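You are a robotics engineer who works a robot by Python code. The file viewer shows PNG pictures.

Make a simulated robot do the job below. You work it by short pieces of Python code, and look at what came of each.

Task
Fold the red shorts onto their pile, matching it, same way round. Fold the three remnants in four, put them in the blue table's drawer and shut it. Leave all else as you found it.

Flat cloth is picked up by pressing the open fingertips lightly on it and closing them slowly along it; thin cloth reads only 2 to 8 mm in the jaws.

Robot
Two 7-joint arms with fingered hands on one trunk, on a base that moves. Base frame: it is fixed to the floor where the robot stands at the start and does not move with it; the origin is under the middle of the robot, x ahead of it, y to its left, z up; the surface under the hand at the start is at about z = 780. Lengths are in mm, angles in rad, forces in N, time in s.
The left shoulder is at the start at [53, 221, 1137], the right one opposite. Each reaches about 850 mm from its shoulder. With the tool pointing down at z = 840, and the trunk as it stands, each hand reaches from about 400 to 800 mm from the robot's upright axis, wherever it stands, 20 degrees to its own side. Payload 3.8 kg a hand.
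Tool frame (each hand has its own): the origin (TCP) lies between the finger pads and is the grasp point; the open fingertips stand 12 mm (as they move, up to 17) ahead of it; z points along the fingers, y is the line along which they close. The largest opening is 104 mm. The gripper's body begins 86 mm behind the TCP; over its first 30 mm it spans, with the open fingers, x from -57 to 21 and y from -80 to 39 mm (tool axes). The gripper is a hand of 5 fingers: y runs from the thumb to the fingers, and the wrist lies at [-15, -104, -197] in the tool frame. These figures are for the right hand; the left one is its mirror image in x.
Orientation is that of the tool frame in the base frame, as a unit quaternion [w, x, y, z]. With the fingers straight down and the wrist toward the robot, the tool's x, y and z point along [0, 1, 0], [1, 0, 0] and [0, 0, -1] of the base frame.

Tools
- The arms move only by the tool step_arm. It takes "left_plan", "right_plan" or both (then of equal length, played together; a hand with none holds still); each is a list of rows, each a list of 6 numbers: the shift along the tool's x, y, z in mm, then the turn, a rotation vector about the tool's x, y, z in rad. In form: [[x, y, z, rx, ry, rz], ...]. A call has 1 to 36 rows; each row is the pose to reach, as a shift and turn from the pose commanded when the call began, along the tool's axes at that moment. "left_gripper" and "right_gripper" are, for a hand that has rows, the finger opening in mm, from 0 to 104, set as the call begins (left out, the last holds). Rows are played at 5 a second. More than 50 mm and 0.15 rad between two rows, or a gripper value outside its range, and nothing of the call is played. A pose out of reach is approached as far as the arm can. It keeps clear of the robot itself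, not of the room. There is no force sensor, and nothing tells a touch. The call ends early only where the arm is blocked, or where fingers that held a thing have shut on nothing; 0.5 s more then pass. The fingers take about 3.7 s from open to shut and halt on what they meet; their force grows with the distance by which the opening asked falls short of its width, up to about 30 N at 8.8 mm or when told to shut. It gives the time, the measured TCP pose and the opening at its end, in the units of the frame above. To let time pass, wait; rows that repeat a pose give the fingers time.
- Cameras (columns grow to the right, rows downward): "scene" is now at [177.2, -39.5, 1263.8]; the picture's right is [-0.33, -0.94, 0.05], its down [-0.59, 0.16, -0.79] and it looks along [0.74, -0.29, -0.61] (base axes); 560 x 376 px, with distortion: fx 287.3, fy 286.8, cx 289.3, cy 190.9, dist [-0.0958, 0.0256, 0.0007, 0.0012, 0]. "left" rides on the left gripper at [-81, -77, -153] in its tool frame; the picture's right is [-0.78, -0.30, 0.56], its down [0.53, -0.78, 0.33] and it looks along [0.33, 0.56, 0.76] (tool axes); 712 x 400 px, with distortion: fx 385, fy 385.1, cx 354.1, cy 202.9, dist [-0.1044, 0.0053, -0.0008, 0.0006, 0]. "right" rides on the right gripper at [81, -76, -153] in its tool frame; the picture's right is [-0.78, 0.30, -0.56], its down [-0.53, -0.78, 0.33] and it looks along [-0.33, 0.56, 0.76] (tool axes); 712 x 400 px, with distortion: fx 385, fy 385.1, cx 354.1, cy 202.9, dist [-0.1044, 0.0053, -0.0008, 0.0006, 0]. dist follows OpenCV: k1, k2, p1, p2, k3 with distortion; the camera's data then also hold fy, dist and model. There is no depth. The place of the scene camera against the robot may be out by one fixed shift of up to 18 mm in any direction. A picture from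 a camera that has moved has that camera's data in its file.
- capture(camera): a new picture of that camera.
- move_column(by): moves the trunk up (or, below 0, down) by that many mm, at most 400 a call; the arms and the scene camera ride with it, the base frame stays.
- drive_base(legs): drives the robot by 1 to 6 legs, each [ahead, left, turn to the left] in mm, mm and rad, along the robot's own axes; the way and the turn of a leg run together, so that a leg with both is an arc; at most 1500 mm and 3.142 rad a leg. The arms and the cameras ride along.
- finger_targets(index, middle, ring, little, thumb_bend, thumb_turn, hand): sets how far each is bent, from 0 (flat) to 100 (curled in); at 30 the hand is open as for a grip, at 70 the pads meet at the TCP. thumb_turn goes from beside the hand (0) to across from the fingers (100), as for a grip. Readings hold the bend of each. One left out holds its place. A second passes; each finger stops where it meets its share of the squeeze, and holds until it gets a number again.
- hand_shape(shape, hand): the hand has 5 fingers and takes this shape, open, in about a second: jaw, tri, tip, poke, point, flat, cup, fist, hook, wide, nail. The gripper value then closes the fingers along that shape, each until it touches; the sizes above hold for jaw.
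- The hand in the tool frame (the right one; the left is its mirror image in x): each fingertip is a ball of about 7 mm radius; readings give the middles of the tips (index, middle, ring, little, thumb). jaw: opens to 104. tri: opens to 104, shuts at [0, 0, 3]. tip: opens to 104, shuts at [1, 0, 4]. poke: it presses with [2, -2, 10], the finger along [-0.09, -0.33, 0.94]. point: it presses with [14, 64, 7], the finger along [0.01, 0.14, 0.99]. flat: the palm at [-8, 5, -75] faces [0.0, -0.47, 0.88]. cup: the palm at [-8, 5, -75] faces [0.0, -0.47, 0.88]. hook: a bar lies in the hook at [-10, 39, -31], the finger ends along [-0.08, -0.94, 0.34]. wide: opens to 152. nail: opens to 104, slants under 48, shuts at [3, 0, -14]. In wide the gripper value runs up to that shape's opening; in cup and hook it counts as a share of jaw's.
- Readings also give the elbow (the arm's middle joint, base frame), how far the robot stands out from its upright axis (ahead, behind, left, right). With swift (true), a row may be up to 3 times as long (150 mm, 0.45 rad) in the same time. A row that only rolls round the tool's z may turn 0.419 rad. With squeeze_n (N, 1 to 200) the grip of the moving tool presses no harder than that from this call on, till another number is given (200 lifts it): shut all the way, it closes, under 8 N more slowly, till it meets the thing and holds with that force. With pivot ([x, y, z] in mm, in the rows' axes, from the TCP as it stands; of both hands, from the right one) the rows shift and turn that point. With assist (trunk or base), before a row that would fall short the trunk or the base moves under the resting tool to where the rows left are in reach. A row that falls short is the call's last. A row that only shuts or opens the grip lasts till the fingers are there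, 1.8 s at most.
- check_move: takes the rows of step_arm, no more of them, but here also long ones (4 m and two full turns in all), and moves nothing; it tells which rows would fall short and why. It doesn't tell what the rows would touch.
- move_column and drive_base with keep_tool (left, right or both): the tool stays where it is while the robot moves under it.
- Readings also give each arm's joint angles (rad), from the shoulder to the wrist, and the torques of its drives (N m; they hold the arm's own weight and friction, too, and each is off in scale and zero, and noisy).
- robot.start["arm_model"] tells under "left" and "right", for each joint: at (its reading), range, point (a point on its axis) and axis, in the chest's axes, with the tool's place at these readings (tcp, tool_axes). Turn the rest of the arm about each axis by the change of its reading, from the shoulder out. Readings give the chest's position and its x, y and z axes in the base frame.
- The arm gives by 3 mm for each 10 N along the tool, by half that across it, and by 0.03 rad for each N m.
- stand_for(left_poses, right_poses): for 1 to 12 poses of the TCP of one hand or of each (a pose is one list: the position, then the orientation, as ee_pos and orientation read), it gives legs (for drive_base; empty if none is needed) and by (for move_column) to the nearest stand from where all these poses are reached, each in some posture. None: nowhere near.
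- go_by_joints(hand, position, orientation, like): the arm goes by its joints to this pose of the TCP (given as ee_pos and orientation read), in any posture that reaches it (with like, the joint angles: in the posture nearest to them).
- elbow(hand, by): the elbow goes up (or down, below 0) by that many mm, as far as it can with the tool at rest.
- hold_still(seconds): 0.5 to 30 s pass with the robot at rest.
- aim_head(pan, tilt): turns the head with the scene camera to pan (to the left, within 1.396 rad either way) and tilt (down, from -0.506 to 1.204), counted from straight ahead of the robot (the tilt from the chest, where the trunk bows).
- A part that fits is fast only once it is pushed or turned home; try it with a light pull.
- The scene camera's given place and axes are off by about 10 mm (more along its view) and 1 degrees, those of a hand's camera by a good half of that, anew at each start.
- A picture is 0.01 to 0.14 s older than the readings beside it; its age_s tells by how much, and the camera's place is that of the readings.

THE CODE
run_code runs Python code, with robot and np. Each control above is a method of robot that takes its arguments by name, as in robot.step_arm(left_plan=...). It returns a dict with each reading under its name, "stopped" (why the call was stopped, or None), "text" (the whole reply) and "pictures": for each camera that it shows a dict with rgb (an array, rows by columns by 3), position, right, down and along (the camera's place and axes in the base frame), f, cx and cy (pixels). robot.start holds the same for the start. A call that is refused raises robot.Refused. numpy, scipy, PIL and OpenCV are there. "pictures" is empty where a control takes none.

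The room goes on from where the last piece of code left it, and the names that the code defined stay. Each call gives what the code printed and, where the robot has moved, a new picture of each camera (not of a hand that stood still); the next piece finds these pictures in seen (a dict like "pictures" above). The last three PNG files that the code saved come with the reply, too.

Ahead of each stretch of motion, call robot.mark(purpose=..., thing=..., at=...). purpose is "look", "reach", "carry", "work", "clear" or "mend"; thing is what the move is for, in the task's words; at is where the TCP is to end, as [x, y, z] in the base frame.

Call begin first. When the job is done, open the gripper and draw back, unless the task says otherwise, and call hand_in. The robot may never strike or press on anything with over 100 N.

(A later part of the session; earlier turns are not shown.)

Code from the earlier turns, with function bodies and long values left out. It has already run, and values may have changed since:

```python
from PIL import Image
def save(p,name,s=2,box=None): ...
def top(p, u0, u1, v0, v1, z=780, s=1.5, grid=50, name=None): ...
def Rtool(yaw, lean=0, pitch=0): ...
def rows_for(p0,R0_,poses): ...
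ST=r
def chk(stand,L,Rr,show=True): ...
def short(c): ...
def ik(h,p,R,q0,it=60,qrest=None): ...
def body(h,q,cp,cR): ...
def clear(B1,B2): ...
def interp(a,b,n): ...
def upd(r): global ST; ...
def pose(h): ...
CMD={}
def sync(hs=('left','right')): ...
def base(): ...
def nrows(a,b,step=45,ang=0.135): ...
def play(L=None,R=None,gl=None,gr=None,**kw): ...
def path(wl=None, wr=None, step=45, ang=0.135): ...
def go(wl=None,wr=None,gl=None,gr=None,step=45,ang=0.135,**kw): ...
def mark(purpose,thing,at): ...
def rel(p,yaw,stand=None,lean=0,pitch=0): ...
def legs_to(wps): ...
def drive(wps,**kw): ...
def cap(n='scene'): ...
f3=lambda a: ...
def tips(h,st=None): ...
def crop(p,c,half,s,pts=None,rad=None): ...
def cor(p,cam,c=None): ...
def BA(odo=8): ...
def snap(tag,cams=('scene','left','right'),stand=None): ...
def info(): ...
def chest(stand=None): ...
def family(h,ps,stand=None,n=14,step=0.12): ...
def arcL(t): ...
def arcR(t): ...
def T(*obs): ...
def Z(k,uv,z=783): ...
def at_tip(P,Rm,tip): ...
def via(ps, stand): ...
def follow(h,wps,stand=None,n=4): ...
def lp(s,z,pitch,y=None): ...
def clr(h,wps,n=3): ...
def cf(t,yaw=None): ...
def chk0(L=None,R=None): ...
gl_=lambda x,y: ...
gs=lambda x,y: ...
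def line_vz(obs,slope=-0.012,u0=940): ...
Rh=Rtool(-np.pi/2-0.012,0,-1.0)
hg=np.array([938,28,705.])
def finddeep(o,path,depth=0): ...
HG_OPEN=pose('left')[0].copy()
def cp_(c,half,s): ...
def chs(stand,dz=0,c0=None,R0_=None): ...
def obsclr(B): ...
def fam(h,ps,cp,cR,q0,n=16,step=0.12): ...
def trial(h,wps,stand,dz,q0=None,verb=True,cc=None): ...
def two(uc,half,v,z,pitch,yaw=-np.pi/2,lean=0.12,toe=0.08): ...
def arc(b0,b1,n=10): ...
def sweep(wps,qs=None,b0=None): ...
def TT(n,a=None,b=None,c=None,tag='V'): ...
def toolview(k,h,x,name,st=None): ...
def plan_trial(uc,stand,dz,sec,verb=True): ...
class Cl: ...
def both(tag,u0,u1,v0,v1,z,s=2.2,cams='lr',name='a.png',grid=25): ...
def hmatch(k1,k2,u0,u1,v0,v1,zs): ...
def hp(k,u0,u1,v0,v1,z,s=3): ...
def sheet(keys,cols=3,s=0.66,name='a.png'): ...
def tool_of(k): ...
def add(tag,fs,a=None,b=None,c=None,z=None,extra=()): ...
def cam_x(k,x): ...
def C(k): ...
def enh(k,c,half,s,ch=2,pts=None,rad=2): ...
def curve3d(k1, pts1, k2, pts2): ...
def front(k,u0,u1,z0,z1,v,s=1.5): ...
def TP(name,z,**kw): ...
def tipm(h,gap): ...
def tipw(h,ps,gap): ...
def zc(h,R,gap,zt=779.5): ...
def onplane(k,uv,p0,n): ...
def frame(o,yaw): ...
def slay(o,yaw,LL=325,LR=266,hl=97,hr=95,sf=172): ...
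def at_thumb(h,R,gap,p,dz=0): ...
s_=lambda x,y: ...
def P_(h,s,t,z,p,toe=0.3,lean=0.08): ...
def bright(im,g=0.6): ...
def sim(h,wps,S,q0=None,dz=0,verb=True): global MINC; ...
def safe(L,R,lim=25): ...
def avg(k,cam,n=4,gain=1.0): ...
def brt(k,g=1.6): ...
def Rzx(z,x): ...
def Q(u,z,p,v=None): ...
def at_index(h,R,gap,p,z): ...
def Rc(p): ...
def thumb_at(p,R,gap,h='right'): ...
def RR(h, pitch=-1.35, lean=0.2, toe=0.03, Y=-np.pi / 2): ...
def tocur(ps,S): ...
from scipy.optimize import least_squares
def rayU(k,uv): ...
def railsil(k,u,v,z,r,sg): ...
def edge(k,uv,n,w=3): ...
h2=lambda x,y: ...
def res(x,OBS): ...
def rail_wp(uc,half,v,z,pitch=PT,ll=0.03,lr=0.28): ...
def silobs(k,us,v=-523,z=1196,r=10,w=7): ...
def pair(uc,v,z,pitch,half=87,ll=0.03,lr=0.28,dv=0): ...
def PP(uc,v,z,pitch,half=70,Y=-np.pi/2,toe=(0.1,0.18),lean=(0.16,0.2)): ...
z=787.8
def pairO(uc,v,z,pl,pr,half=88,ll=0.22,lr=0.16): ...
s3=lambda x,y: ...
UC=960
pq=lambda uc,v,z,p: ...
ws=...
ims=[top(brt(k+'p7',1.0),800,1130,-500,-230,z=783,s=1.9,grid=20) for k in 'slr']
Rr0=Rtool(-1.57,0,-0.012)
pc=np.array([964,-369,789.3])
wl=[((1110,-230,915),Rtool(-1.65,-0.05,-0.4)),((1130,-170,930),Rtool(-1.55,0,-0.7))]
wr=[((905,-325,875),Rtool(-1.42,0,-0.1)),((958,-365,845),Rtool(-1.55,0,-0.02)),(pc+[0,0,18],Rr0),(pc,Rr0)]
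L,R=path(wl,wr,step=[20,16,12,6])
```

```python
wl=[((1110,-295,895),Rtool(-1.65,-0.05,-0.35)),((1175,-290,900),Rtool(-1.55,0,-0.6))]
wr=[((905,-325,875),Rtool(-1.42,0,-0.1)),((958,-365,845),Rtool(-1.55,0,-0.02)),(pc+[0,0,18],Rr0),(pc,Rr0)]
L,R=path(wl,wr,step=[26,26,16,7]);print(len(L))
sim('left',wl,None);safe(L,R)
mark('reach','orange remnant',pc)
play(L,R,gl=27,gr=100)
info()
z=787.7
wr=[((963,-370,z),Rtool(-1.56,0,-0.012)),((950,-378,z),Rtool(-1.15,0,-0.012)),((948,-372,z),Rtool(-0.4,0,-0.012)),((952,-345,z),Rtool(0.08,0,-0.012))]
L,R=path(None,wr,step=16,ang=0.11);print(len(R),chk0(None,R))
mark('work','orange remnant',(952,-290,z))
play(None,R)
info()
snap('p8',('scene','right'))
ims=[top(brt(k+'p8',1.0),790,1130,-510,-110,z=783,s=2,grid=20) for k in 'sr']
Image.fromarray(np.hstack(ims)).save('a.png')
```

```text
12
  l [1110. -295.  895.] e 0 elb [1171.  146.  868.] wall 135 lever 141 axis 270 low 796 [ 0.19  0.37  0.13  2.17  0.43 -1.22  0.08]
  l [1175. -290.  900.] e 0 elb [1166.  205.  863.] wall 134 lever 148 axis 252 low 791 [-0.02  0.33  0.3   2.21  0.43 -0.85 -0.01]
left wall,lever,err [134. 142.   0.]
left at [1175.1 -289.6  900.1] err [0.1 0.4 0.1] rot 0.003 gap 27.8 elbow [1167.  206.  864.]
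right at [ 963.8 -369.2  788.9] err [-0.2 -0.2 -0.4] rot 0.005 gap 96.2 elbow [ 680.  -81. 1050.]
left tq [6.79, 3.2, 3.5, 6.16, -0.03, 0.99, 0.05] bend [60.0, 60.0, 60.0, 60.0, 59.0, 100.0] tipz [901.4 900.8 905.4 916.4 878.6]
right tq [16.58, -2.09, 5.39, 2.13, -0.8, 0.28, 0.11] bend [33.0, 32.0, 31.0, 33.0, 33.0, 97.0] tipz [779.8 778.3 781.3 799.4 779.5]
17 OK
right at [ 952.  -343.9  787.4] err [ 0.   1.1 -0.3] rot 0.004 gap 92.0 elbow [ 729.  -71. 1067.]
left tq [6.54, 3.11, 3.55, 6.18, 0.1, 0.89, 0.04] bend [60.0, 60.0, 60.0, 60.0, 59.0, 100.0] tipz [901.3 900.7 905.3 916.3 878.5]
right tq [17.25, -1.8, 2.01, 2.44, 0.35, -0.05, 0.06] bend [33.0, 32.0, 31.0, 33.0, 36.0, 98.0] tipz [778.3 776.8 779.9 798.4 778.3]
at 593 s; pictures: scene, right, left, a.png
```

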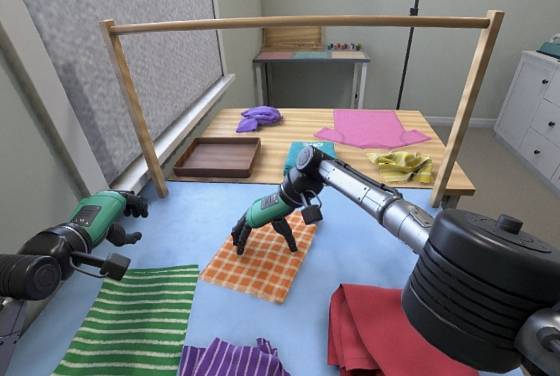

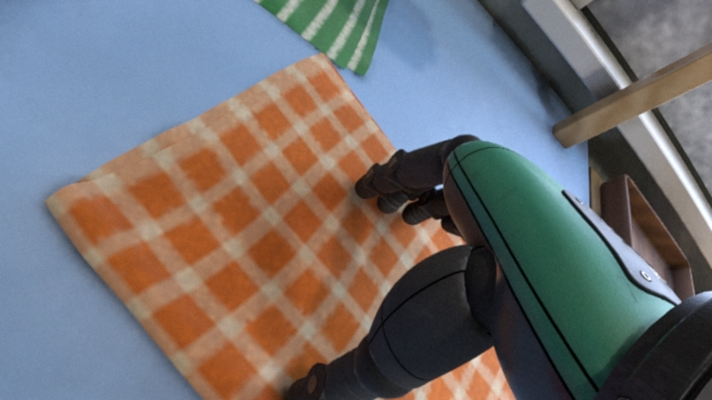

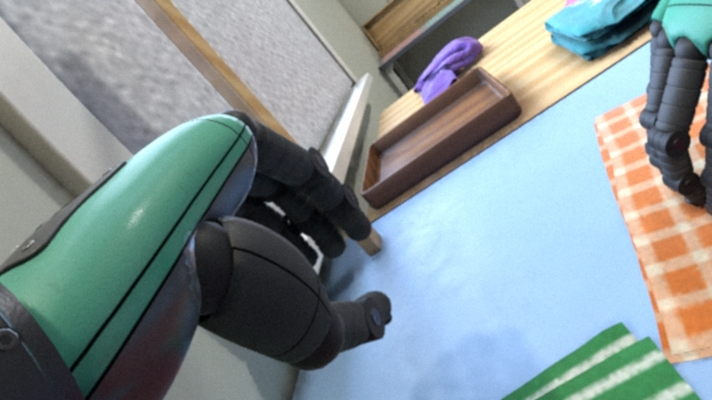

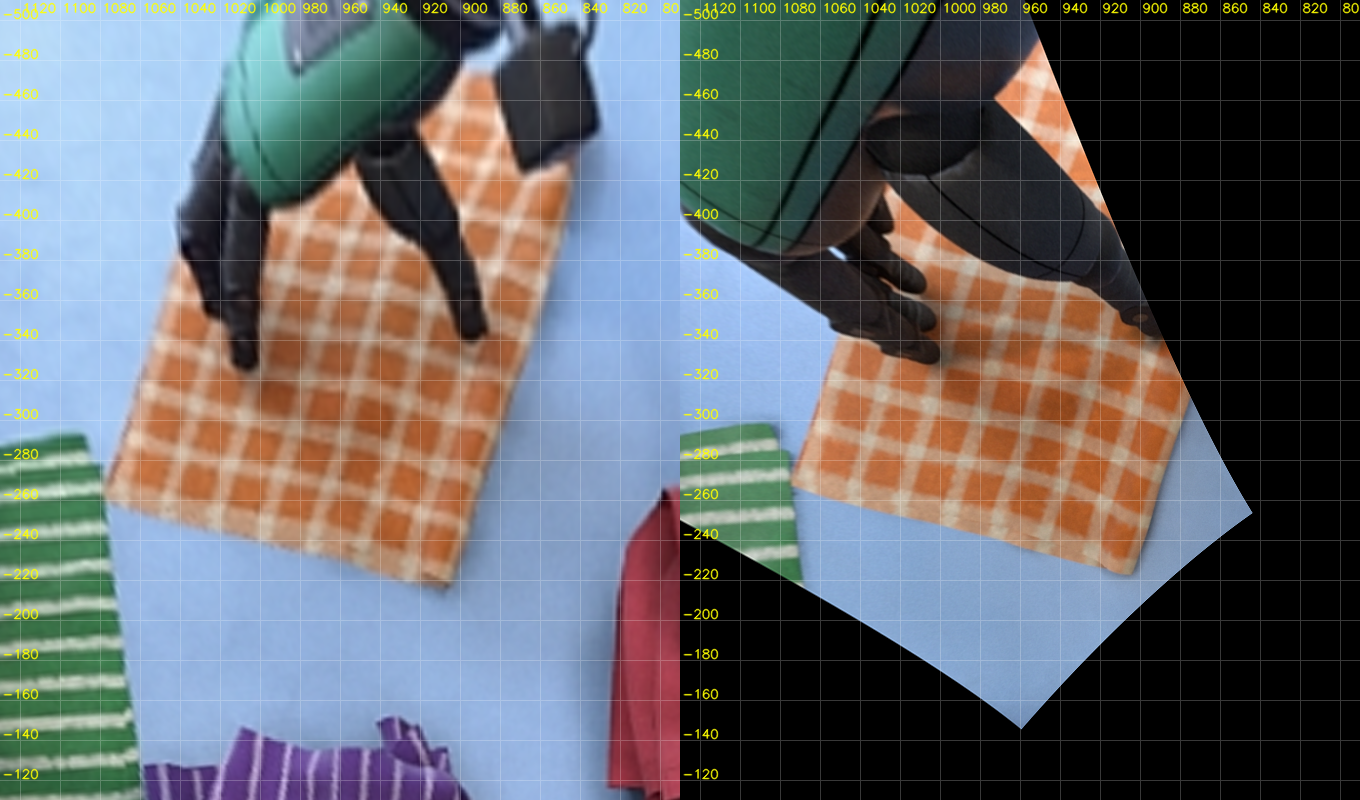

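```python
z=786.5
wr=[((952,-342,z),Rtool(0.1,0,-0.012)),((953,-315,z),Rtool(0.46,0,-0.012)),((956,-280,z),Rtool(0.49,0,-0.012))]
L,R=path(None,wr,step=14,ang=0.09);print(len(R),chk0(None,R))
play(None,R)
info()
snap('p9',('scene','right'))
ims=[top(brt(k+'p9',1.0),790,1130,-470,-100,z=783,s=2,grid=20) for k in 'sr']
Image.fromarray(np.hstack(ims)).save('a.png')
```

```text
8 right: row 3, 4, 5, 6 (row 3: the arm is stretched; short by 7.0 mm and 0.122 rad; another posture of the arm reaches the last pose; with assist the robot lo
right at [ 951.4 -335.5  787.5] err [ -4.6 -55.5   1. ] rot 0.327 gap 94.2 elbow [ 723.  -73. 1063.]
time: 594.3
left_ee_pos: [1204.0, -121.2, 900.2]
left_orientation: [0.294, 0.952, 0.078, 0.025]
left_finger_gap: 27.8
left_shape: jaw
left_bend: [60.0, 60.0, 60.0, 60.0, 59.0, 100.0]
left_fingertips: [[-6.0, 20.0, 3.6], [10.4, 20.0, 4.3], [27.5, 20.8, -0.6], [42.4, 23.7, -12.0], [-0.1, -21.2, 3.1]]
left_joint angles: [-0.023, 0.333, 0.298, 2.211, 0.426, -0.848, 0.0]
left_joint torques: [7.05, 3.42, 3.84, 6.13, 0.06, 0.89, 0.11]
left_elbow: [1126.0, 367.9, 863.9]
right_ee_pos: [989.1, -198.5, 787.5]
right_orientation: [0.006, 0.592, 0.806, 0.005]
right_finger_gap: 94.2
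right_shape: jaw
right_be
left tq [7.05, 3.42, 3.84, 6.13, 0.06, 0.89, 0.11] bend [60.0, 60.0, 60.0, 60.0, 59.0, 100.0] tipz [901.5 900.9 905.5 916.5 878.7]
right tq [15.79, -1.45, 1.57, 3.14, 0.34, -0.16, 0.03] bend [33.0, 31.0, 31.0, 33.0, 35.0, 98.0] tipz [778.4 777.4 780.1 798.7 777.5]
at 594 s; pictures: scene, right, a.png
```

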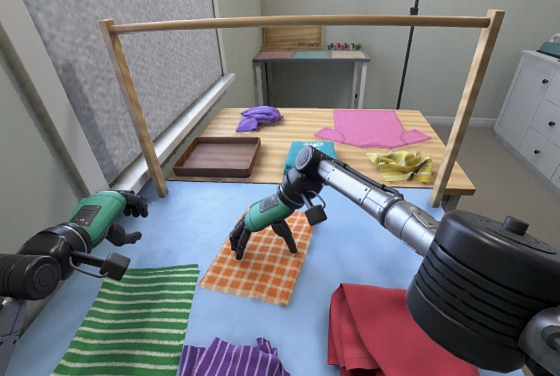

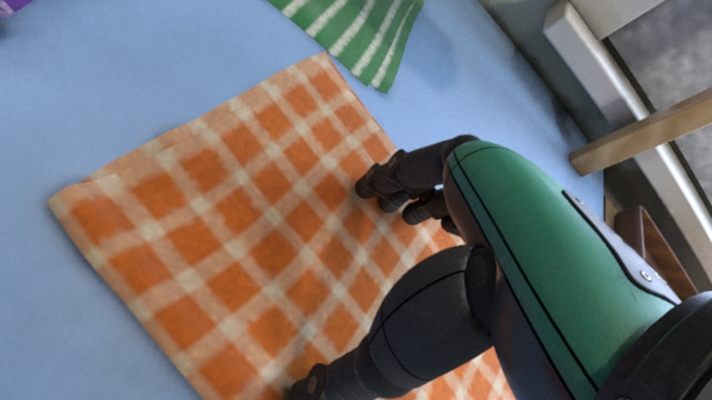

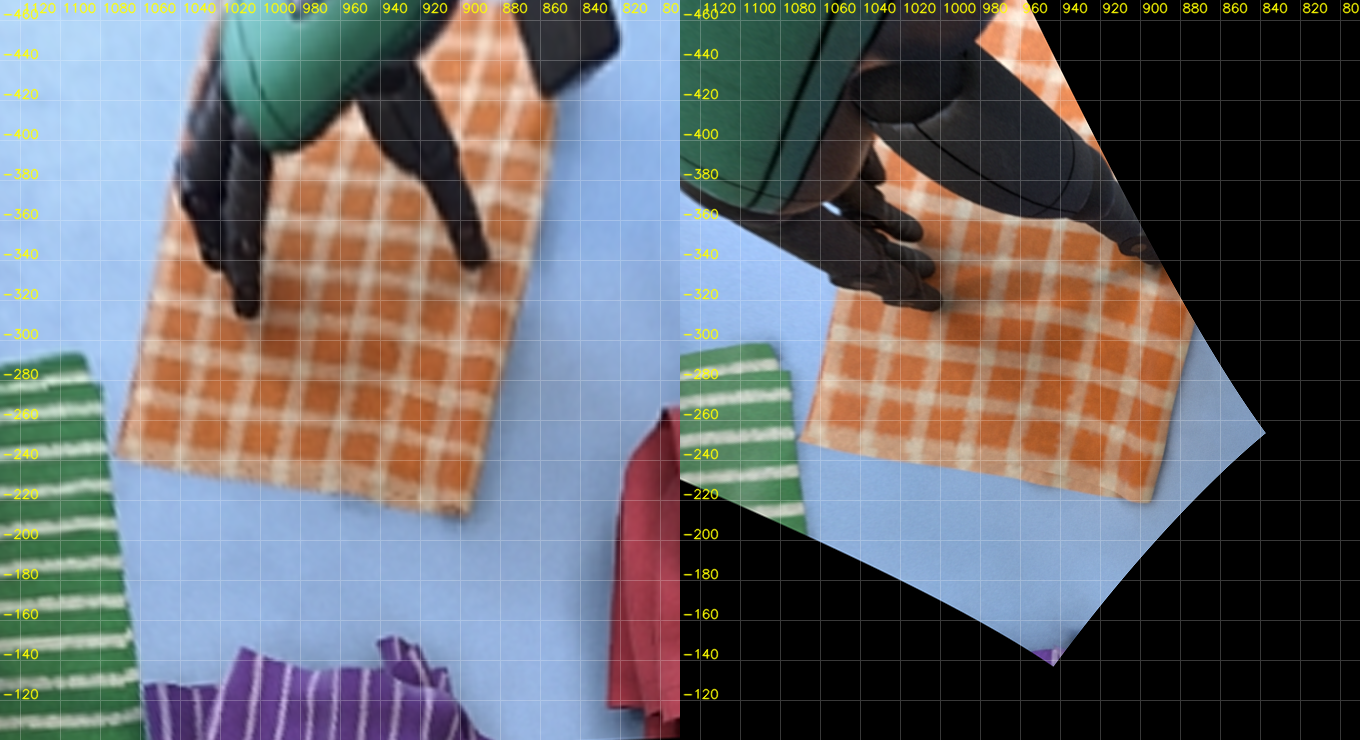

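```python
z=786.6
wr=[((948,-312,z),Rtool(0.2,0,-0.012)),((950,-285,z),Rtool(0.33,0,-0.012)),((954,-277,z),Rtool(0.43,0,-0.012))]
L,R=path(None,wr,step=13,ang=0.07);c=chk0(None,R);print(len(R),c)
assert c=='OK'
play(None,R)
snap('p9',('scene','right'))
ims=[top(brt(k+'p9',1.0),790,1130,-470,-100,z=783,s=2,grid=20) for k in 'sr']
Image.fromarray(np.hstack(ims)).save('a.png')
```

```text
7 OK
right at [ 953.2 -276.6  788.2] err [-0.8  0.4  1.6] rot 0.008 gap 94.9 elbow [ 656.  -83. 1041.]
at 596 s; pictures: scene, right, a.png
```

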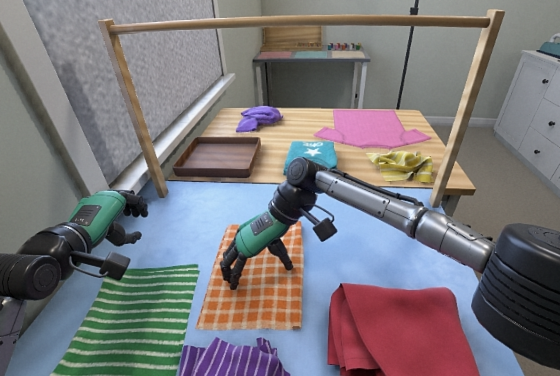

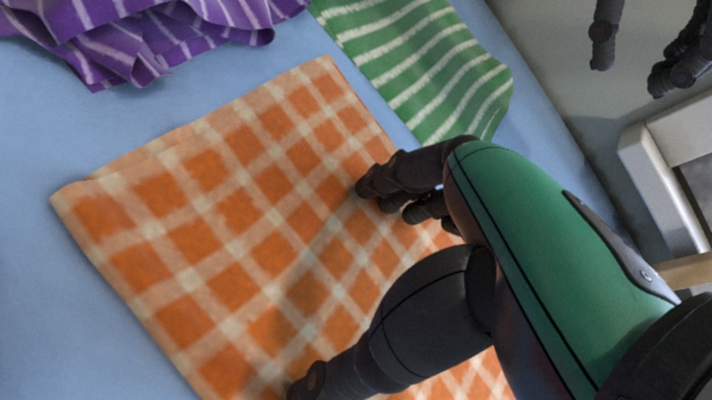

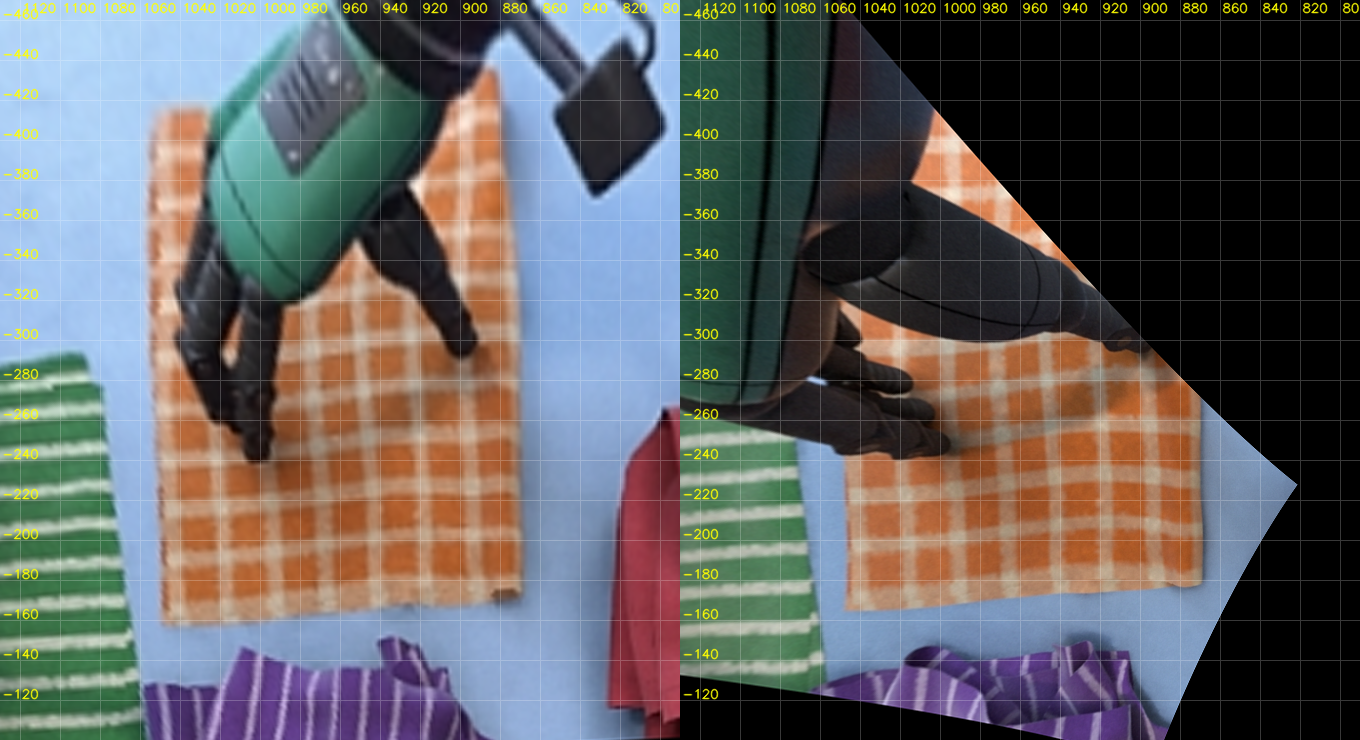

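```python
print(np.round(hg),np.round(HG_OPEN))
for S in [(770,505,-1.45),(800,505,-1.5)]:
    print(S)
    ws=[PP(965,10,800,-0.7,62),PP(950,30,900,-0.4,62),PP(830,20,800,-0.3,62),PP(830,120,700,-0.3,62),PP(900,-50,900,-0.3),PP(962,-210,790,-0.03),PP(962,-140,790,-0.03),PP(1000,-60,920,-0.3),PP(1050,20,800,-0.3),PP(1050,120,700,-0.3)]
    sim('left',[w[0] for w in ws]+[((1100,0,900),Rtool(-1.5,0,-0.2)),((1170,-150,790),Rtool(-1.45,0,0)),((960,-150,790),Rtool(-1.45,0,0))],S);sim('right',[w[1] for w in ws],S,q0=[1.2,0.45,-1.6,1.9,0,-1.3,1.55])
```

```text
[938.  28. 705.] [943. 275. 703.]
(770, 505, -1.45)
  l [1027.   10.  800.] e 0 elb [1073.  542.  862.] wall 233 lever 228 axis 234 low 790 [-0.14  0.3  -0.01  2.02  0.6  -0.38 -0.15]
  l [1012.   30.  900.] e 0 elb [1078.  474.  857.] wall 228 lever 207 axis 238 low 785 [ 0.11  0.28  0.04  2.3   0.47 -1.19  0.09]
  l [892.  20. 800.] e 0 elb [1010.  478.  845.] wall 296 lever 329 axis 169 low 773 [ 0.07  0.08 -0.3   2.1   0.07 -1.04  0.19]
  l [892. 120. 700.] e 0 elb [1019.  594.  868.] wall 287 lever 354 axis 187 low 697 [-0.33  0.16 -0.3   2.12 -0.01 -0.66  0.2 ]
  l [970. -50. 900.] e 0 elb [1063.  376.  873.] wall 243 lever 244 axis 248 low 801 [ 0.45  0.21 -0.16  1.99  0.35 -1.28  0.16]
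  l [1032. -210.  790.] e 0 elb [1048.  220. 1014.] wall 232 lever 210 axis 326 low 781 [ 1.19  0.09 -0.2   0.53  0.53 -0.92 -0.26]
  l [1032. -140.  790.] e 0 elb [1071.  290.  929.] wall 231 lever 200 axis 298 low 781 [ 0.81  0.2  -0.19  1.18  0.51 -1.15 -0.09]
  l [1070.  -60.  920.] e 0 elb [1110.  368.  893.] wall 195 lever 165 axis 294 low 821 [ 0.52  0.35  0.02  1.88  0.6  -1.3   0.01]
  l [1120.   20.  800.] e 0 elb [1107.  484.  867.] wall 145 lever 107 axis 266 low 795 [ 0.09  0.37  0.21  1.93  0.78 -1.03 -0.24]
  l [1120.  120.  700.] e 0 elb [1078.  587.  877.] wall 145 lever 161 axis 247 low 697 [-0.3   0.31  0.29  1.96  0.97 -0.77 -0.53]
  l [1100.    0.  900.] e 0 elb [1104.  407.  876.] wall 202 lever 175 axis 276 low 804 [ 0.37  0.34  0.05  2.1   0.35 -1.45  0.09]
  l [1170. -150.  790.] e 0 elb [1098.  275.  957.] wall 146 lever 166 axis 329 low 783 [ 0.92  0.28 -0.09  0.98  0.33 -1.11 -0.09]
  l [ 960. -150.  790.] e 0 elb [1011.  276.  929.] wall 295 lever 258 axis 260 low 783 [ 0.83 -0.   -0.3   1.19  0.01 -1.22  0.3 ]
  r [903.  10. 800.] e 0 elb [515. 201. 955.] wall 408 lever 379 axis 246 low 795 [ 1.04  0.33 -1.69  1.77 -0.51 -1.4   1.92]
  r [888.  30. 900.] e 0 elb [ 488.  176. 1002.] wall 427 lever 379 axis 258 low 897 [ 1.19  0.44 -1.44  2.09  0.07 -1.5   1.6 ]
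  r [768.  20. 800.] e 0 elb [ 377.  234. 1008.] wall 547 lever 504 axis 288 low 796 [ 1.06  0.85 -1.5   2.15  0.02 -1.13  1.65]
  r [768. 120. 700.] e 0 elb [383. 272. 958.] wall 547 lever 525 axis 191 low 696 [ 0.8   0.81 -1.67  2.12 -0.41 -1.19  1.87]
  r [830. -50. 900.] e 0 elb [ 438.  180. 1032.] wall 485 lever 445 axis 350 low 896 [ 1.27  0.62 -1.35  1.96  0.34 -1.23  1.44]
  r [ 892. -210.  790.] e 0 elb [ 656.  165. 1052.] wall 421 lever 463 axis 287 low 780 [ 1.39 -0.13 -1.3   0.37  0.96 -0.69  0.62]
  r [ 892. -140.  790.] e 0 elb [ 560.  155. 1027.] wall 421 lever 428 axis 336 low 780 [ 1.31  0.2  -1.41  1.09  0.71 -0.9   1.09]
  r [930. -60. 920.] e 0 elb [ 533.  148. 1050.] wall 385 lever 352 axis 357 low 916 [ 1.4   0.29 -1.41  1.68  0.37 -1.29  1.49]
  r [980.  20. 800.] e 0 elb [580. 174. 991.] wall 335 lever 294 axis 297 low 796 [ 1.2   0.12 -1.6   1.6   0.09 -1.31  1.72]
  r [980. 120. 700.] e 0 elb [593. 215. 938.] wall 335 lever 328 axis 216 low 696 [ 0.99  0.06 -1.8   1.57 -0.16 -1.38  1.94]
(800, 505, -1.5)
  l [1027.   10.  800.] e 0 elb [1080.  542.  859.] wall 226 lever 228 axis 210 low 787 [-0.19  0.21 -0.    2.07  0.48 -0.39 -0.11]
  l [1012.   30.  900.] e 0 elb [1077.  469.  850.] wall 229 lever 207 axis 208 low 778 [ 0.06  0.18  0.03  2.36  0.36 -1.22  0.08]
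  l [892.  20. 800.] e 0 elb [1012.  478.  845.] wall 294 lever 315 axis 142 low 773 [ 0.03 -0.01 -0.3   2.11 -0.04 -1.04  0.19]
  l [892. 120. 700.] e 0 elb [1026.  593.  871.] wall 280 lever 329 axis 162 low 697 [-0.37  0.07 -0.32  2.13 -0.12 -0.65  0.23]
  l [970. -50. 900.] e 0 elb [1061.  371.  864.] wall 245 lever 247 axis 222 low 792 [ 0.41  0.12 -0.13  2.04  0.25 -1.32  0.15]
  l [1032. -210.  790.] e 0 elb [1065.  224.  984.] wall 231 lever 195 axis 314 low 781 [ 1.07  0.1  -0.13  0.74  0.43 -1.   -0.17]
  l [1032. -140.  790.] e 0 elb [1079.  288.  915.] wall 227 lever 197 axis 282 low 781 [ 0.74  0.16 -0.11  1.28  0.41 -1.2  -0.06]
  l [1070.  -60.  920.] e 0 elb [1109.  360.  880.] wall 195 lever 165 axis 270 low 808 [ 0.47  0.26  0.07  1.96  0.5  -1.35  0.01]
  l [1120.   20.  800.] e 0 elb [1108.  481.  857.] wall 145 lever 107 axis 237 low 785 [ 0.03  0.27  0.26  2.02  0.69 -1.07 -0.23]
  l [1120.  120.  700.] e 0 elb [1081.  588.  876.] wall 145 lever 161 axis 221 low 697 [-0.36  0.2   0.32  2.03  0.89 -0.77 -0.52]
  l [1100.    0.  900.] e 0 elb [1096.  397.  863.] wall 210 lever 175 axis 243 low 791 [ 0.33  0.22  0.09  2.17  0.24 -1.5   0.05]
  l [1170. -150.  790.] e 0 elb [1106.  274.  936.] wall 146 lever 164 axis 312 low 783 [ 0.83  0.24  0.01  1.12  0.23 -1.17 -0.07]
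  l [ 960. -150.  790.] e 0 elb [1013.  274.  920.] wall 293 lever 258 axis 242 low 783 [ 0.78 -0.06 -0.22  1.24 -0.1  -1.25  0.29]
  r [903.  10. 800.] e 0 elb [516. 216. 958.] wall 408 lever 379 axis 241 low 795 [ 1.04  0.38 -1.7   1.82 -0.53 -1.36  1.92]
  r [888.  30. 900.] e 0 elb [ 487.  192. 1009.] wall 427 lever 379 axis 255 low 897 [ 1.21  0.49 -1.45  2.13  0.09 -1.45  1.59]
  r [768.  20. 800.] e 0 elb [ 385.  257. 1017.] wall 547 lever 504 axis 296 low 796 [ 1.08  0.9  -1.52  2.15  0.04 -1.05  1.63]
  r [768. 120. 700.] e 0 elb [388. 297. 969.] wall 547 lever 525 axis 202 low 696 [ 0.81  0.87 -1.68  2.14 -0.42 -1.11  1.86]
  r [830. -50. 900.] e 0 elb [ 443.  198. 1041.] wall 485 lever 445 axis 352 low 896 [ 1.3   0.66 -1.38  1.97  0.37 -1.17  1.43]
  r [ 892. -210.  790.] e 0 elb [ 664.  169. 1052.] wall 421 lever 463 axis 290 low 780 [ 1.39 -0.12 -1.34  0.41  1.03 -0.69  0.58]
  r [ 892. -140.  790.] e 0 elb [ 568.  164. 1032.] wall 421 lever 428 axis 340 low 780 [ 1.34  0.21 -1.46  1.11  0.76 -0.86  1.06]
  r [930. -60. 920.] e 0 elb [ 535.  159. 1058.] wall 385 lever 352 axis 358 low 916 [ 1.42  0.33 -1.45  1.72  0.41 -1.24  1.49]
  r [980.  20. 800.] e 0 elb [580. 181. 996.] wall 335 lever 294 axis 295 low 796 [ 1.22  0.17 -1.63  1.66  0.1  -1.29  1.73]
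  r [980. 120. 700.] e 0 elb [593. 220. 941.] wall 335 lever 328 axis 202 low 696 [ 1.01  0.11 -1.83  1.65 -0.16 -1.36  1.94]
at 596 s; pictures: none, as the robot has not moved
```

```python
SD=(708,558,-1.43)
ws=[PP(965,-20,800,-0.5,62),PP(965,15,795,-0.7,62),PP(950,30,900,-0.4,62),PP(830,20,800,-0.3,62),PP(830,120,700,-0.3,62),PP(900,-50,900,-0.3),PP(962,-130,790,-0.03,Y=-1.48),PP(1000,-60,920,-0.3),PP(1050,20,800,-0.3),PP(1050,120,700,-0.3)]
pre=[((945,-20,900),Rtool(-1.55,0,-0.7)),((940,100,740),Rh),((938,40,703),Rh),((943,275,703),Rh),((945,320,730),Rh),((1000,200,860),Rtool(-1.6,0,-0.6))]
sim('left',pre+[w[0] for w in ws]+[((1100,0,900),Rtool(-1.5,0,-0.2)),((1170,-120,790),Rtool(-1.45,0,0)),((960,-120,790),Rtool(-1.45,0,0)),((965,-170,795),Rtool(-1.5,0,-0.2))],SD);sim('right',[w[1] for w in ws],SD,q0=[1.2,0.45,-1.6,1.9,0,-1.3,1.55])
sweep([(800,400,-1.5),SD])
```

```text
l [945. -20. 900.] e 0 elb [955. 488. 850.] wall 351 lever 317 axis 184 low 778 [ 0.23  0.06 -0.11  2.01  0.04 -0.73  0.03]
  l [940. 100. 740.] e 0 elb [957. 635. 862.] wall 349 lever 388 axis 189 low 701 [-0.27  0.14 -0.12  1.78  0.06  0.3   0.02]
  l [938.  40. 703.] e 0 elb [954. 567. 847.] wall 352 lever 414 axis 175 low 664 [-0.04  0.1  -0.15  1.47  0.05  0.37  0.02]
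  l [943. 275. 703.] e 0 elb [957. 749. 935.] wall 349 lever 406 axis 157 low 664 [-0.74  0.19 -0.06  1.86  0.07  0.69  0.02]
  l [945. 320. 730.] e 0 elb [959. 781. 975.] wall 347 lever 396 axis 137 low 691 [-0.92  0.21 -0.03  1.98  0.07  0.74  0.02]
  l [1000.  200.  860.] e 26 elb [1056.  723.  945.] wall 250 lever 267 axis 274 low 840 [-0.67  0.51  0.24  2.48  0.29 -0.45  0.25]
  l [1027.  -20.  800.] e 0 elb [1117.  489.  915.] wall 189 lever 209 axis 343 low 799 [ 0.36  0.68 -0.32  1.67  0.7  -0.5   0.18]
  l [1027.   15.  795.] e 0 elb [1104.  545.  900.] wall 202 lever 230 axis 324 low 790 [ 0.1   0.64 -0.2   1.77  0.6  -0.22  0.18]
  l [1012.   30.  900.] e 0 elb [1140.  502.  934.] wall 166 lever 200 axis 364 low 862 [ 0.32  0.77 -0.16  2.03  0.73 -0.9   0.33]
  l [892.  20. 800.] e 0 elb [1065.  473.  884.] wall 241 lever 278 axis 295 low 797 [ 0.37  0.47 -0.45  1.9   0.33 -0.93  0.44]
  l [892. 120. 700.] e 0 elb [1066.  580.  880.] wall 240 lever 345 axis 286 low 697 [-0.04  0.53 -0.41  1.99  0.13 -0.64  0.51]
  l [970. -50. 900.] e 0 elb [1102.  403.  941.] wall 204 lever 195 axis 352 low 869 [ 0.72  0.57 -0.41  1.71  0.67 -1.03  0.31]
  l [1032. -124.  790.] e 0 elb [1050.  314.  990.] wall 242 lever 211 axis 348 low 781 [ 1.07  0.34 -0.52  0.82  0.8  -0.94 -0.04]
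  l [1070.  -60.  920.] e 0 elb [1132.  405.  968.] wall 174 lever 164 axis 378 low 896 [ 0.79  0.69 -0.32  1.53  0.93 -1.01  0.06]
  l [1120.   20.  800.] e 0 elb [1150.  502.  944.] wall 145 lever 107 axis 374 low 797 [ 0.34  0.82 -0.17  1.6   1.11 -0.73 -0.14]
  l [1120.  120.  700.] e 0 elb [1146.  589.  942.] wall 145 lever 161 axis 367 low 697 [-0.1   0.85 -0.05  1.68  1.27 -0.46 -0.36]
  l [1100.    0.  900.] e 0 elb [1146.  448.  958.] wall 160 lever 167 axis 379 low 886 [ 0.6   0.77 -0.24  1.78  0.67 -1.17  0.28]
  l [1170. -120.  790.] e 0 elb [1055.  287. 1048.] wall 146 lever 172 axis 368 low 783 [ 1.3   0.34 -0.45  0.34  0.71 -0.83 -0.27]
  l [ 960. -120.  790.] e 0 elb [1016.  310.  973.] wall 290 lever 246 axis 323 low 783 [ 1.03  0.23 -0.62  0.99  0.38 -1.08  0.38]
  l [ 965. -170.  795.] e 0 elb [1004.  300.  983.] wall 302 lever 256 axis 321 low 793 [ 1.08  0.18 -0.62  0.82  0.35 -0.78  0.32]
  r [903. -20. 800.] e 0 elb [516. 228. 982.] wall 411 lever 375 axis 310 low 798 [ 1.16  0.15 -1.55  1.4  -0.15 -1.13  1.76]
  r [903.  15. 795.] e 0 elb [519. 243. 960.] wall 408 lever 381 axis 293 low 790 [ 1.08  0.13 -1.65  1.45 -0.46 -1.29  1.94]
  r [888.  30. 900.] e 0 elb [ 487.  212. 1008.] wall 427 lever 379 axis 321 low 897 [ 1.24  0.25 -1.4   1.77  0.1  -1.4   1.56]
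  r [768.  20. 800.] e 0 elb [378. 248. 994.] wall 547 lever 504 axis 333 low 796 [ 1.1   0.63 -1.45  1.89  0.09 -1.12  1.59]
  r [768. 120. 700.] e 0 elb [379. 290. 943.] wall 547 lever 525 axis 233 low 696 [ 0.86  0.6  -1.6   1.91 -0.28 -1.18  1.81]
  r [830. -50. 900.] e 0 elb [ 446.  207. 1031.] wall 485 lever 445 axis 366 low 896 [ 1.3   0.4  -1.32  1.64  0.35 -1.17  1.38]
  r [ 892. -136.  790.] e 11 elb [ 625.  226. 1057.] wall 433 lever 432 axis 271 low 775 [ 1.42 -0.22 -1.51  0.32  1.15 -0.65  0.61]
  r [930. -60. 920.] e 0 elb [ 546.  188. 1114.] wall 385 lever 352 axis 332 low 916 [ 1.65  0.07 -1.68  1.27  0.6  -1.06  1.59]
  r [980.  20. 800.] e 0 elb [ 596.  214. 1052.] wall 335 lever 294 axis 290 low 796 [ 1.44 -0.12 -1.82  1.19  0.36 -1.1   1.86]
  r [980. 120. 700.] e 0 elb [611. 247. 996.] wall 335 lever 328 axis 254 low 696 [ 1.23 -0.19 -1.98  1.22  0.15 -1.21  2.09]
(800, 400, -1.5) wall,pole,post,table(axis),lampfoot(axis),lowest [ 136. 1839.  299.    0. 2310.  782.]
(708, 558, -1.43) wall,pole,post,table(axis),lampfoot(axis),lowest [ 152. 1992.  409.    0. 2453.  782.]
at 596 s; pictures: none, as the robot has not moved
```

```python
SDo=(705,562,-1.45)
pl=tocur(((945,30,900),Rtool(-1.58,0,-0.75)),SDo);pr=tocur(((690,50,930),Rtool(-1.3,0.1,-0.45)),SDo);print(pl[0],pr[0])
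cl=CMD['left']
wl=[cl,((1130,-300,900),Rtool(-1.6,0,-0.65)),pl]
wr=[((953,-277,825),Rtool(0.4,0,-0.02)),((860,-268,915),Rtool(-0.4,0.03,-0.25)),pr]
L,R=path(wl,wr,step=[18,45,45],ang=0.145);print(len(L));safe(L,R)
mark('clear','orange remnant',pr[0])
play(L,R,gl=27,gr=40)
sweep([(800,400,-1.52),SDo])
mark('reach','drawer',(945,30,900))
drive([(800,400,-1.52),SDo])
upd(robot.aim_head(pan=0.25,tilt=0.62))
snap('q0');sync()
print(base(),pose('left')[0],pose('right')[0])
save(C('sq0'),'s.png',2)
```

```text
[1010.68 -318.05  900.  ] [ 760.59 -264.42  930.  ]
17
left wall,lever,err [135. 147.   0.]
left at [1010.7 -318.5  901.2] err [-0.  -0.4  1.2] rot 0.003 gap 27.8 elbow [1124.  186.  851.]
right at [ 760.5 -264.5  928.9] err [-0.1 -0.1 -1.1] rot 0.004 gap 40.5 elbow [ 400.   26. 1037.]
(800, 400, -1.52) wall,pole,post,table(axis),lampfoot(axis),lowest [ 185. 1881.  277.    0. 2310.  779.]
(705, 562, -1.45) wall,pole,post,table(axis),lampfoot(axis),lowest [ 231. 2026.  405.    0. 2453.  779.]
base [703.1  568.73  -1.45] stands out [590.0, 370.0, 350.0, 500.0]
[703.09 568.64  -1.45] [942.04  31.22 901.4 ] [686.41  51.24 928.7 ]
at 605 s; pictures: scene, right, left, s.png
```

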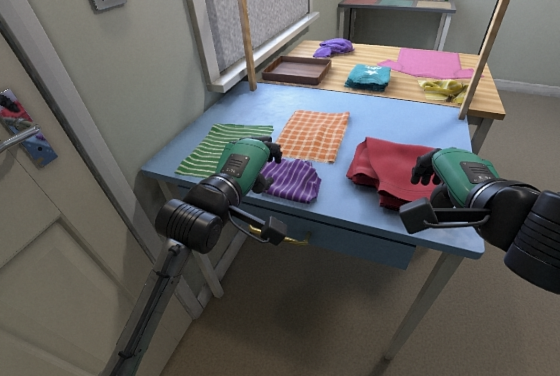

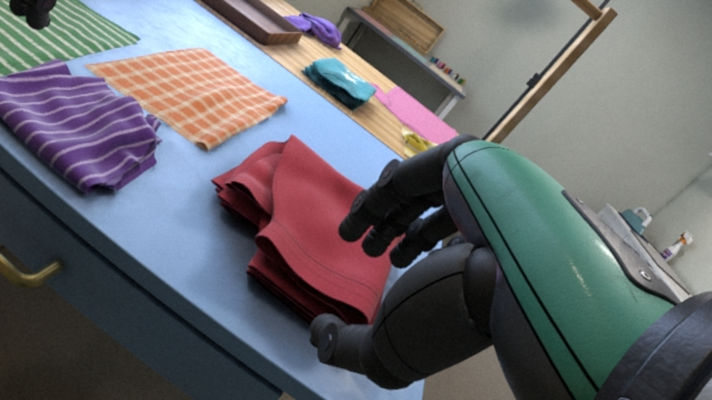

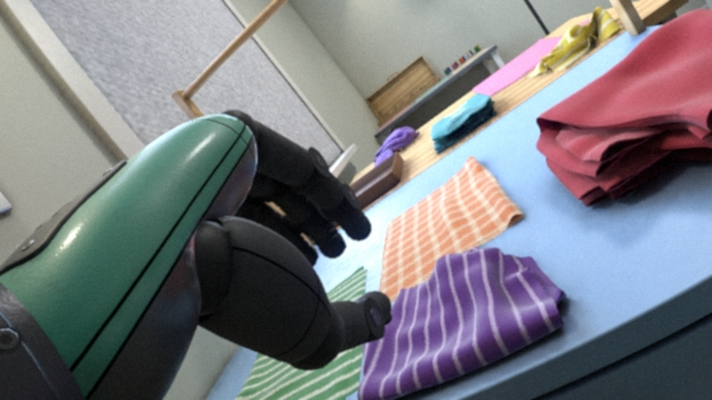

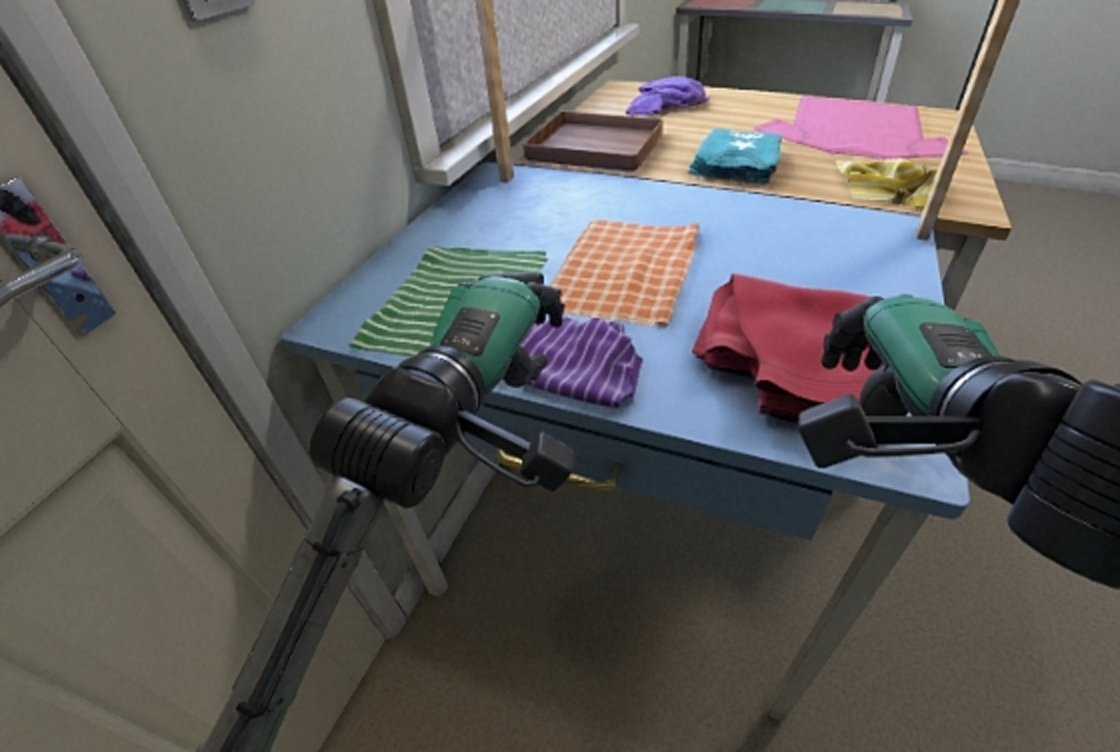

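```python
print('handle corner',T(('sq0',h2(611,487)),('rq0',(30,281))),'foot',T(('sq0',h2(619,468)),('rq0',(58,265))))
wl=[((941,95,800),Rtool(-1.58,0,-0.92)),((939,88,722),Rh)]
L,R=path(wl,None,step=32);safe(L,None)
mark('reach','drawer',(938,38,703))
play(L,None,gl=27)
snap('q1')
save(C('lq1'),'l.png',2);Image.fromarray(enh('sq1',(275,245),(70,50),9)).save('c.png')
```

```text
handle corner (array([877.8,  38.7, 708.6]), [2.8, 2.8]) foot (array([877.3,   9.8, 707.3]), [2.4, 2.4])
left wall,lever,err [325. 320.   0.]
left at [938.6  87.8 722.1] err [-0.4 -0.2  0.1] rot 0.006 gap 27.8 elbow [945. 618. 856.]
at 607 s; pictures: scene, left, l.png, c.png
```

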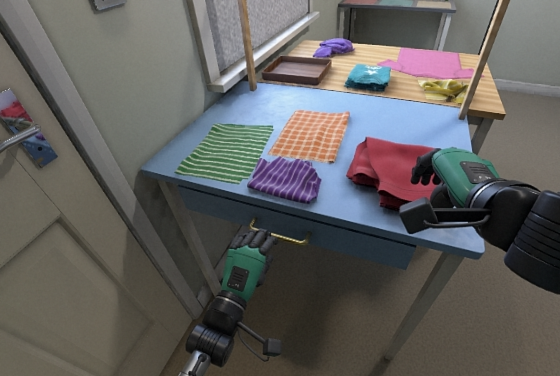

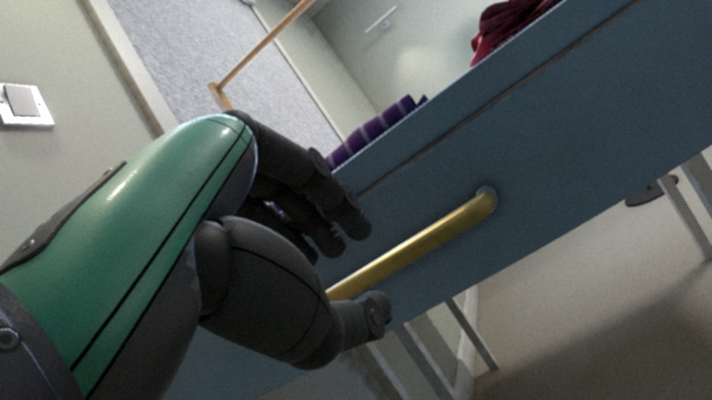

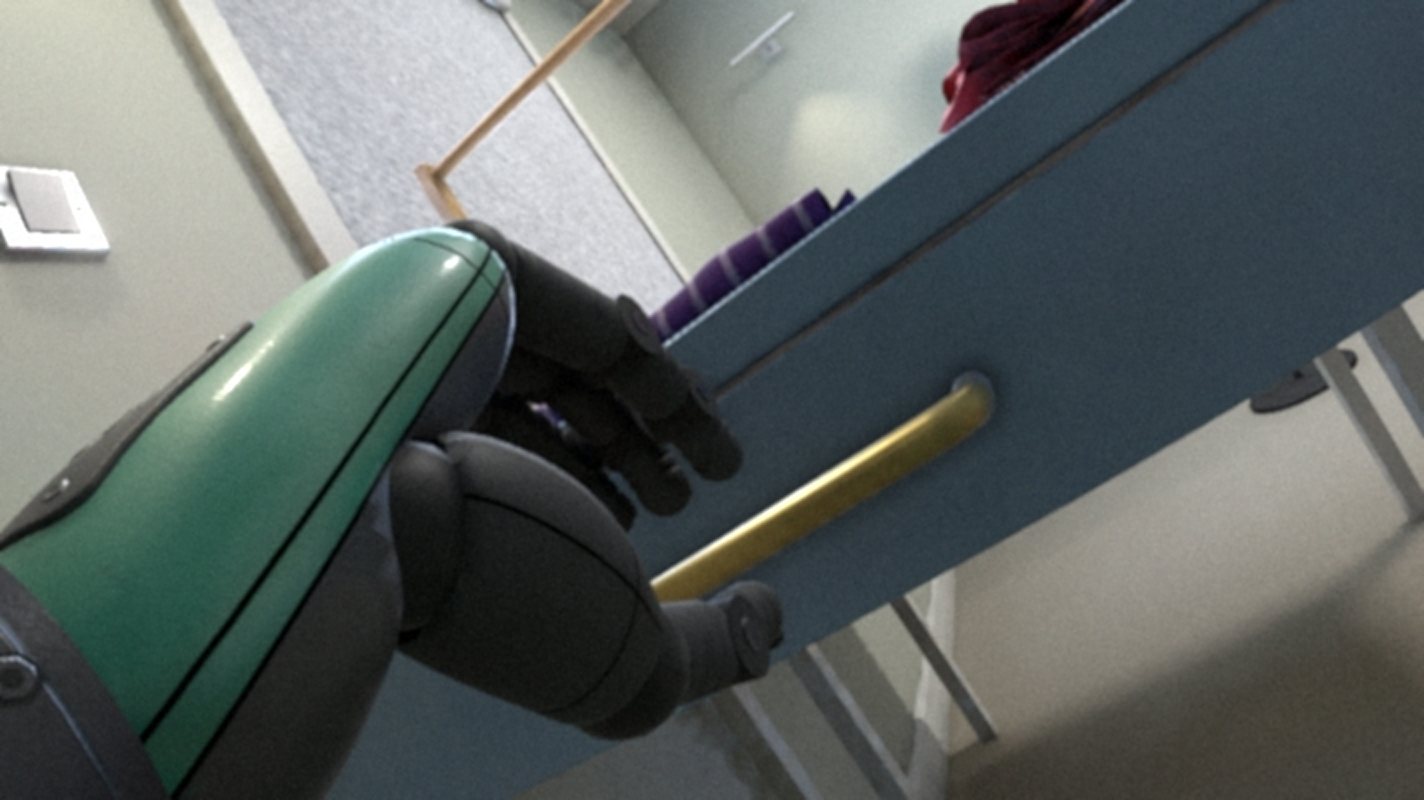

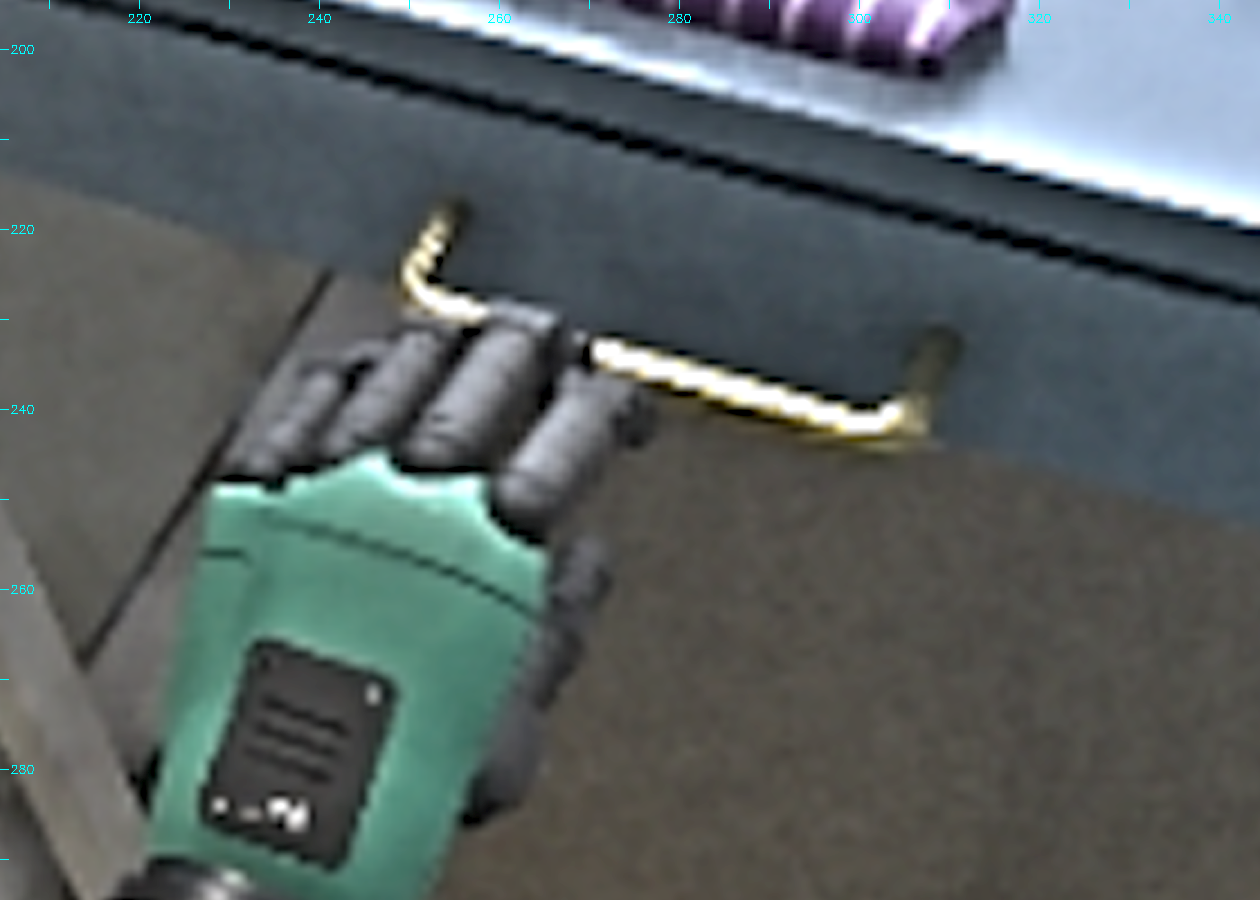

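```python
OB2=[('lq1',h2(700,574)),('lq1',h2(800,513)),('lq1',h2(900,456)),('sq1',(275,235.2)),('sq1',(287,238.3)),('sq1',(298,241.0)),('sq1',(255,228.8))]
def rs(x):
    r=[]
    for k,uv in OB2:
        o,d=rayU(k,uv);n=np.cross([1,x[2],0],d);n/=np.linalg.norm(n);r.append((o-np.array([940,x[0],x[1]]))@n)
    return r
f=least_squares(rs,[40,708,0]);print(f.x,np.round(f.fun,1))
print('table edge',[Z('sq1',uv,779.5) for uv in [(290,205.5),(340,219.5)]])
print(np.round(tipw('left',((938,38,703),Rh),27)))
import linecache,re
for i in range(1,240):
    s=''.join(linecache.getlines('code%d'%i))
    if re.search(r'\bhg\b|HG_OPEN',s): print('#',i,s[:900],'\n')
```

```text
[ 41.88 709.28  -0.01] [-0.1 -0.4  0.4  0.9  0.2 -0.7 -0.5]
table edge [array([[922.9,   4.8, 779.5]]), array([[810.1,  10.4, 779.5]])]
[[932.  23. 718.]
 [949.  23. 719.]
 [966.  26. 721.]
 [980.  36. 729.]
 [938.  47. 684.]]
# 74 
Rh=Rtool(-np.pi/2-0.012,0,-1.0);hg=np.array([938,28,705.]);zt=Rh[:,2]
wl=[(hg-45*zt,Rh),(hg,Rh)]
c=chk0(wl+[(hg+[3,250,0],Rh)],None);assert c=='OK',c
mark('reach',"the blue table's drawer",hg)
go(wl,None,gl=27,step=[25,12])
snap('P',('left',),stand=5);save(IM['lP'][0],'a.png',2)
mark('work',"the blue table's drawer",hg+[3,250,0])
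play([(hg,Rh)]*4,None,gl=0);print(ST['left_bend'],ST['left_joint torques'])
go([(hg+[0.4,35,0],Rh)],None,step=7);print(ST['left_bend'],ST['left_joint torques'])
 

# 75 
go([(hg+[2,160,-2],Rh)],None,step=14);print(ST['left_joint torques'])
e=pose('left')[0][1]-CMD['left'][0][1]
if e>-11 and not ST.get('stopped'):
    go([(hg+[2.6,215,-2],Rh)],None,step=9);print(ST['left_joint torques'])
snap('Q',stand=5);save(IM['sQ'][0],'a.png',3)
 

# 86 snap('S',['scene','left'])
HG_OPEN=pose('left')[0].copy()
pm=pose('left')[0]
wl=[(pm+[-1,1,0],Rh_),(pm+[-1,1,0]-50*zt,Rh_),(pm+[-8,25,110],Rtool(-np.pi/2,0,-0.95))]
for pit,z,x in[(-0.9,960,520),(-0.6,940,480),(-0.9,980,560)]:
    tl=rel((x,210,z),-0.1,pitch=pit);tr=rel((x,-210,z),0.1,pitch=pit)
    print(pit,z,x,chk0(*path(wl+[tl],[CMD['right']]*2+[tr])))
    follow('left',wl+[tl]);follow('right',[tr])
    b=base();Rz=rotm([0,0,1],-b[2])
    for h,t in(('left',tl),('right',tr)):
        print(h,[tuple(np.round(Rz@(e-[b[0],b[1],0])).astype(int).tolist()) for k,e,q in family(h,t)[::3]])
at 607 s; pictures: none, as the robot has not moved
```

```python
hg2=np.array([938,36,705.]);zt=Rh[:,2]
L,R=path([(hg2-25*zt,Rh),(hg2,Rh)],None,step=[20,12])
c=chk0(L+[(hg2+[3,240,0],Rh)],None);assert c=='OK',c
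play(L,None)
mark('work',"the blue table's drawer",hg2+[3,238,0])
play([(hg2,Rh)]*3,None,gl=0,squeeze_n=200);print(ST['left_bend'],ST['left_joint torques'])
L,R=path([(hg2+[0.4,30,0],Rh),(hg2+[2,170,-2],Rh)],None,step=[8,18])
play(L,None);print(ST['left_bend'],ST['left_joint torques'])
snap('q2',('scene',))
save(C('sq2'),'s.png',2)
```

```text
left at [938.   37.2 703.8] err [ 0.   1.2 -1.2] rot 0.003 gap 27.8 elbow [945. 565. 846.]
left at [938.8  34.4 701.4] err [ 0.8 -1.6 -3.6] rot 0.009 gap 0.0 elbow [945. 562. 846.]
[70.0, 71.0, 70.0, 68.0, 70.0, 100.0] [5.66, -0.35, -0.03, 6.94, 0.32, 1.44, 0.35]
left at [942.1 201.4 702.2] err [ 2.1 -4.6 -0.8] rot 0.013 gap 0.0 elbow [944. 703. 896.]
[70.0, 71.0, 70.0, 68.0, 70.0, 100.0] [-5.22, -0.08, -2.0, 4.21, -0.15, 1.11, 0.51]
at 614 s; pictures: scene, left, s.png
```

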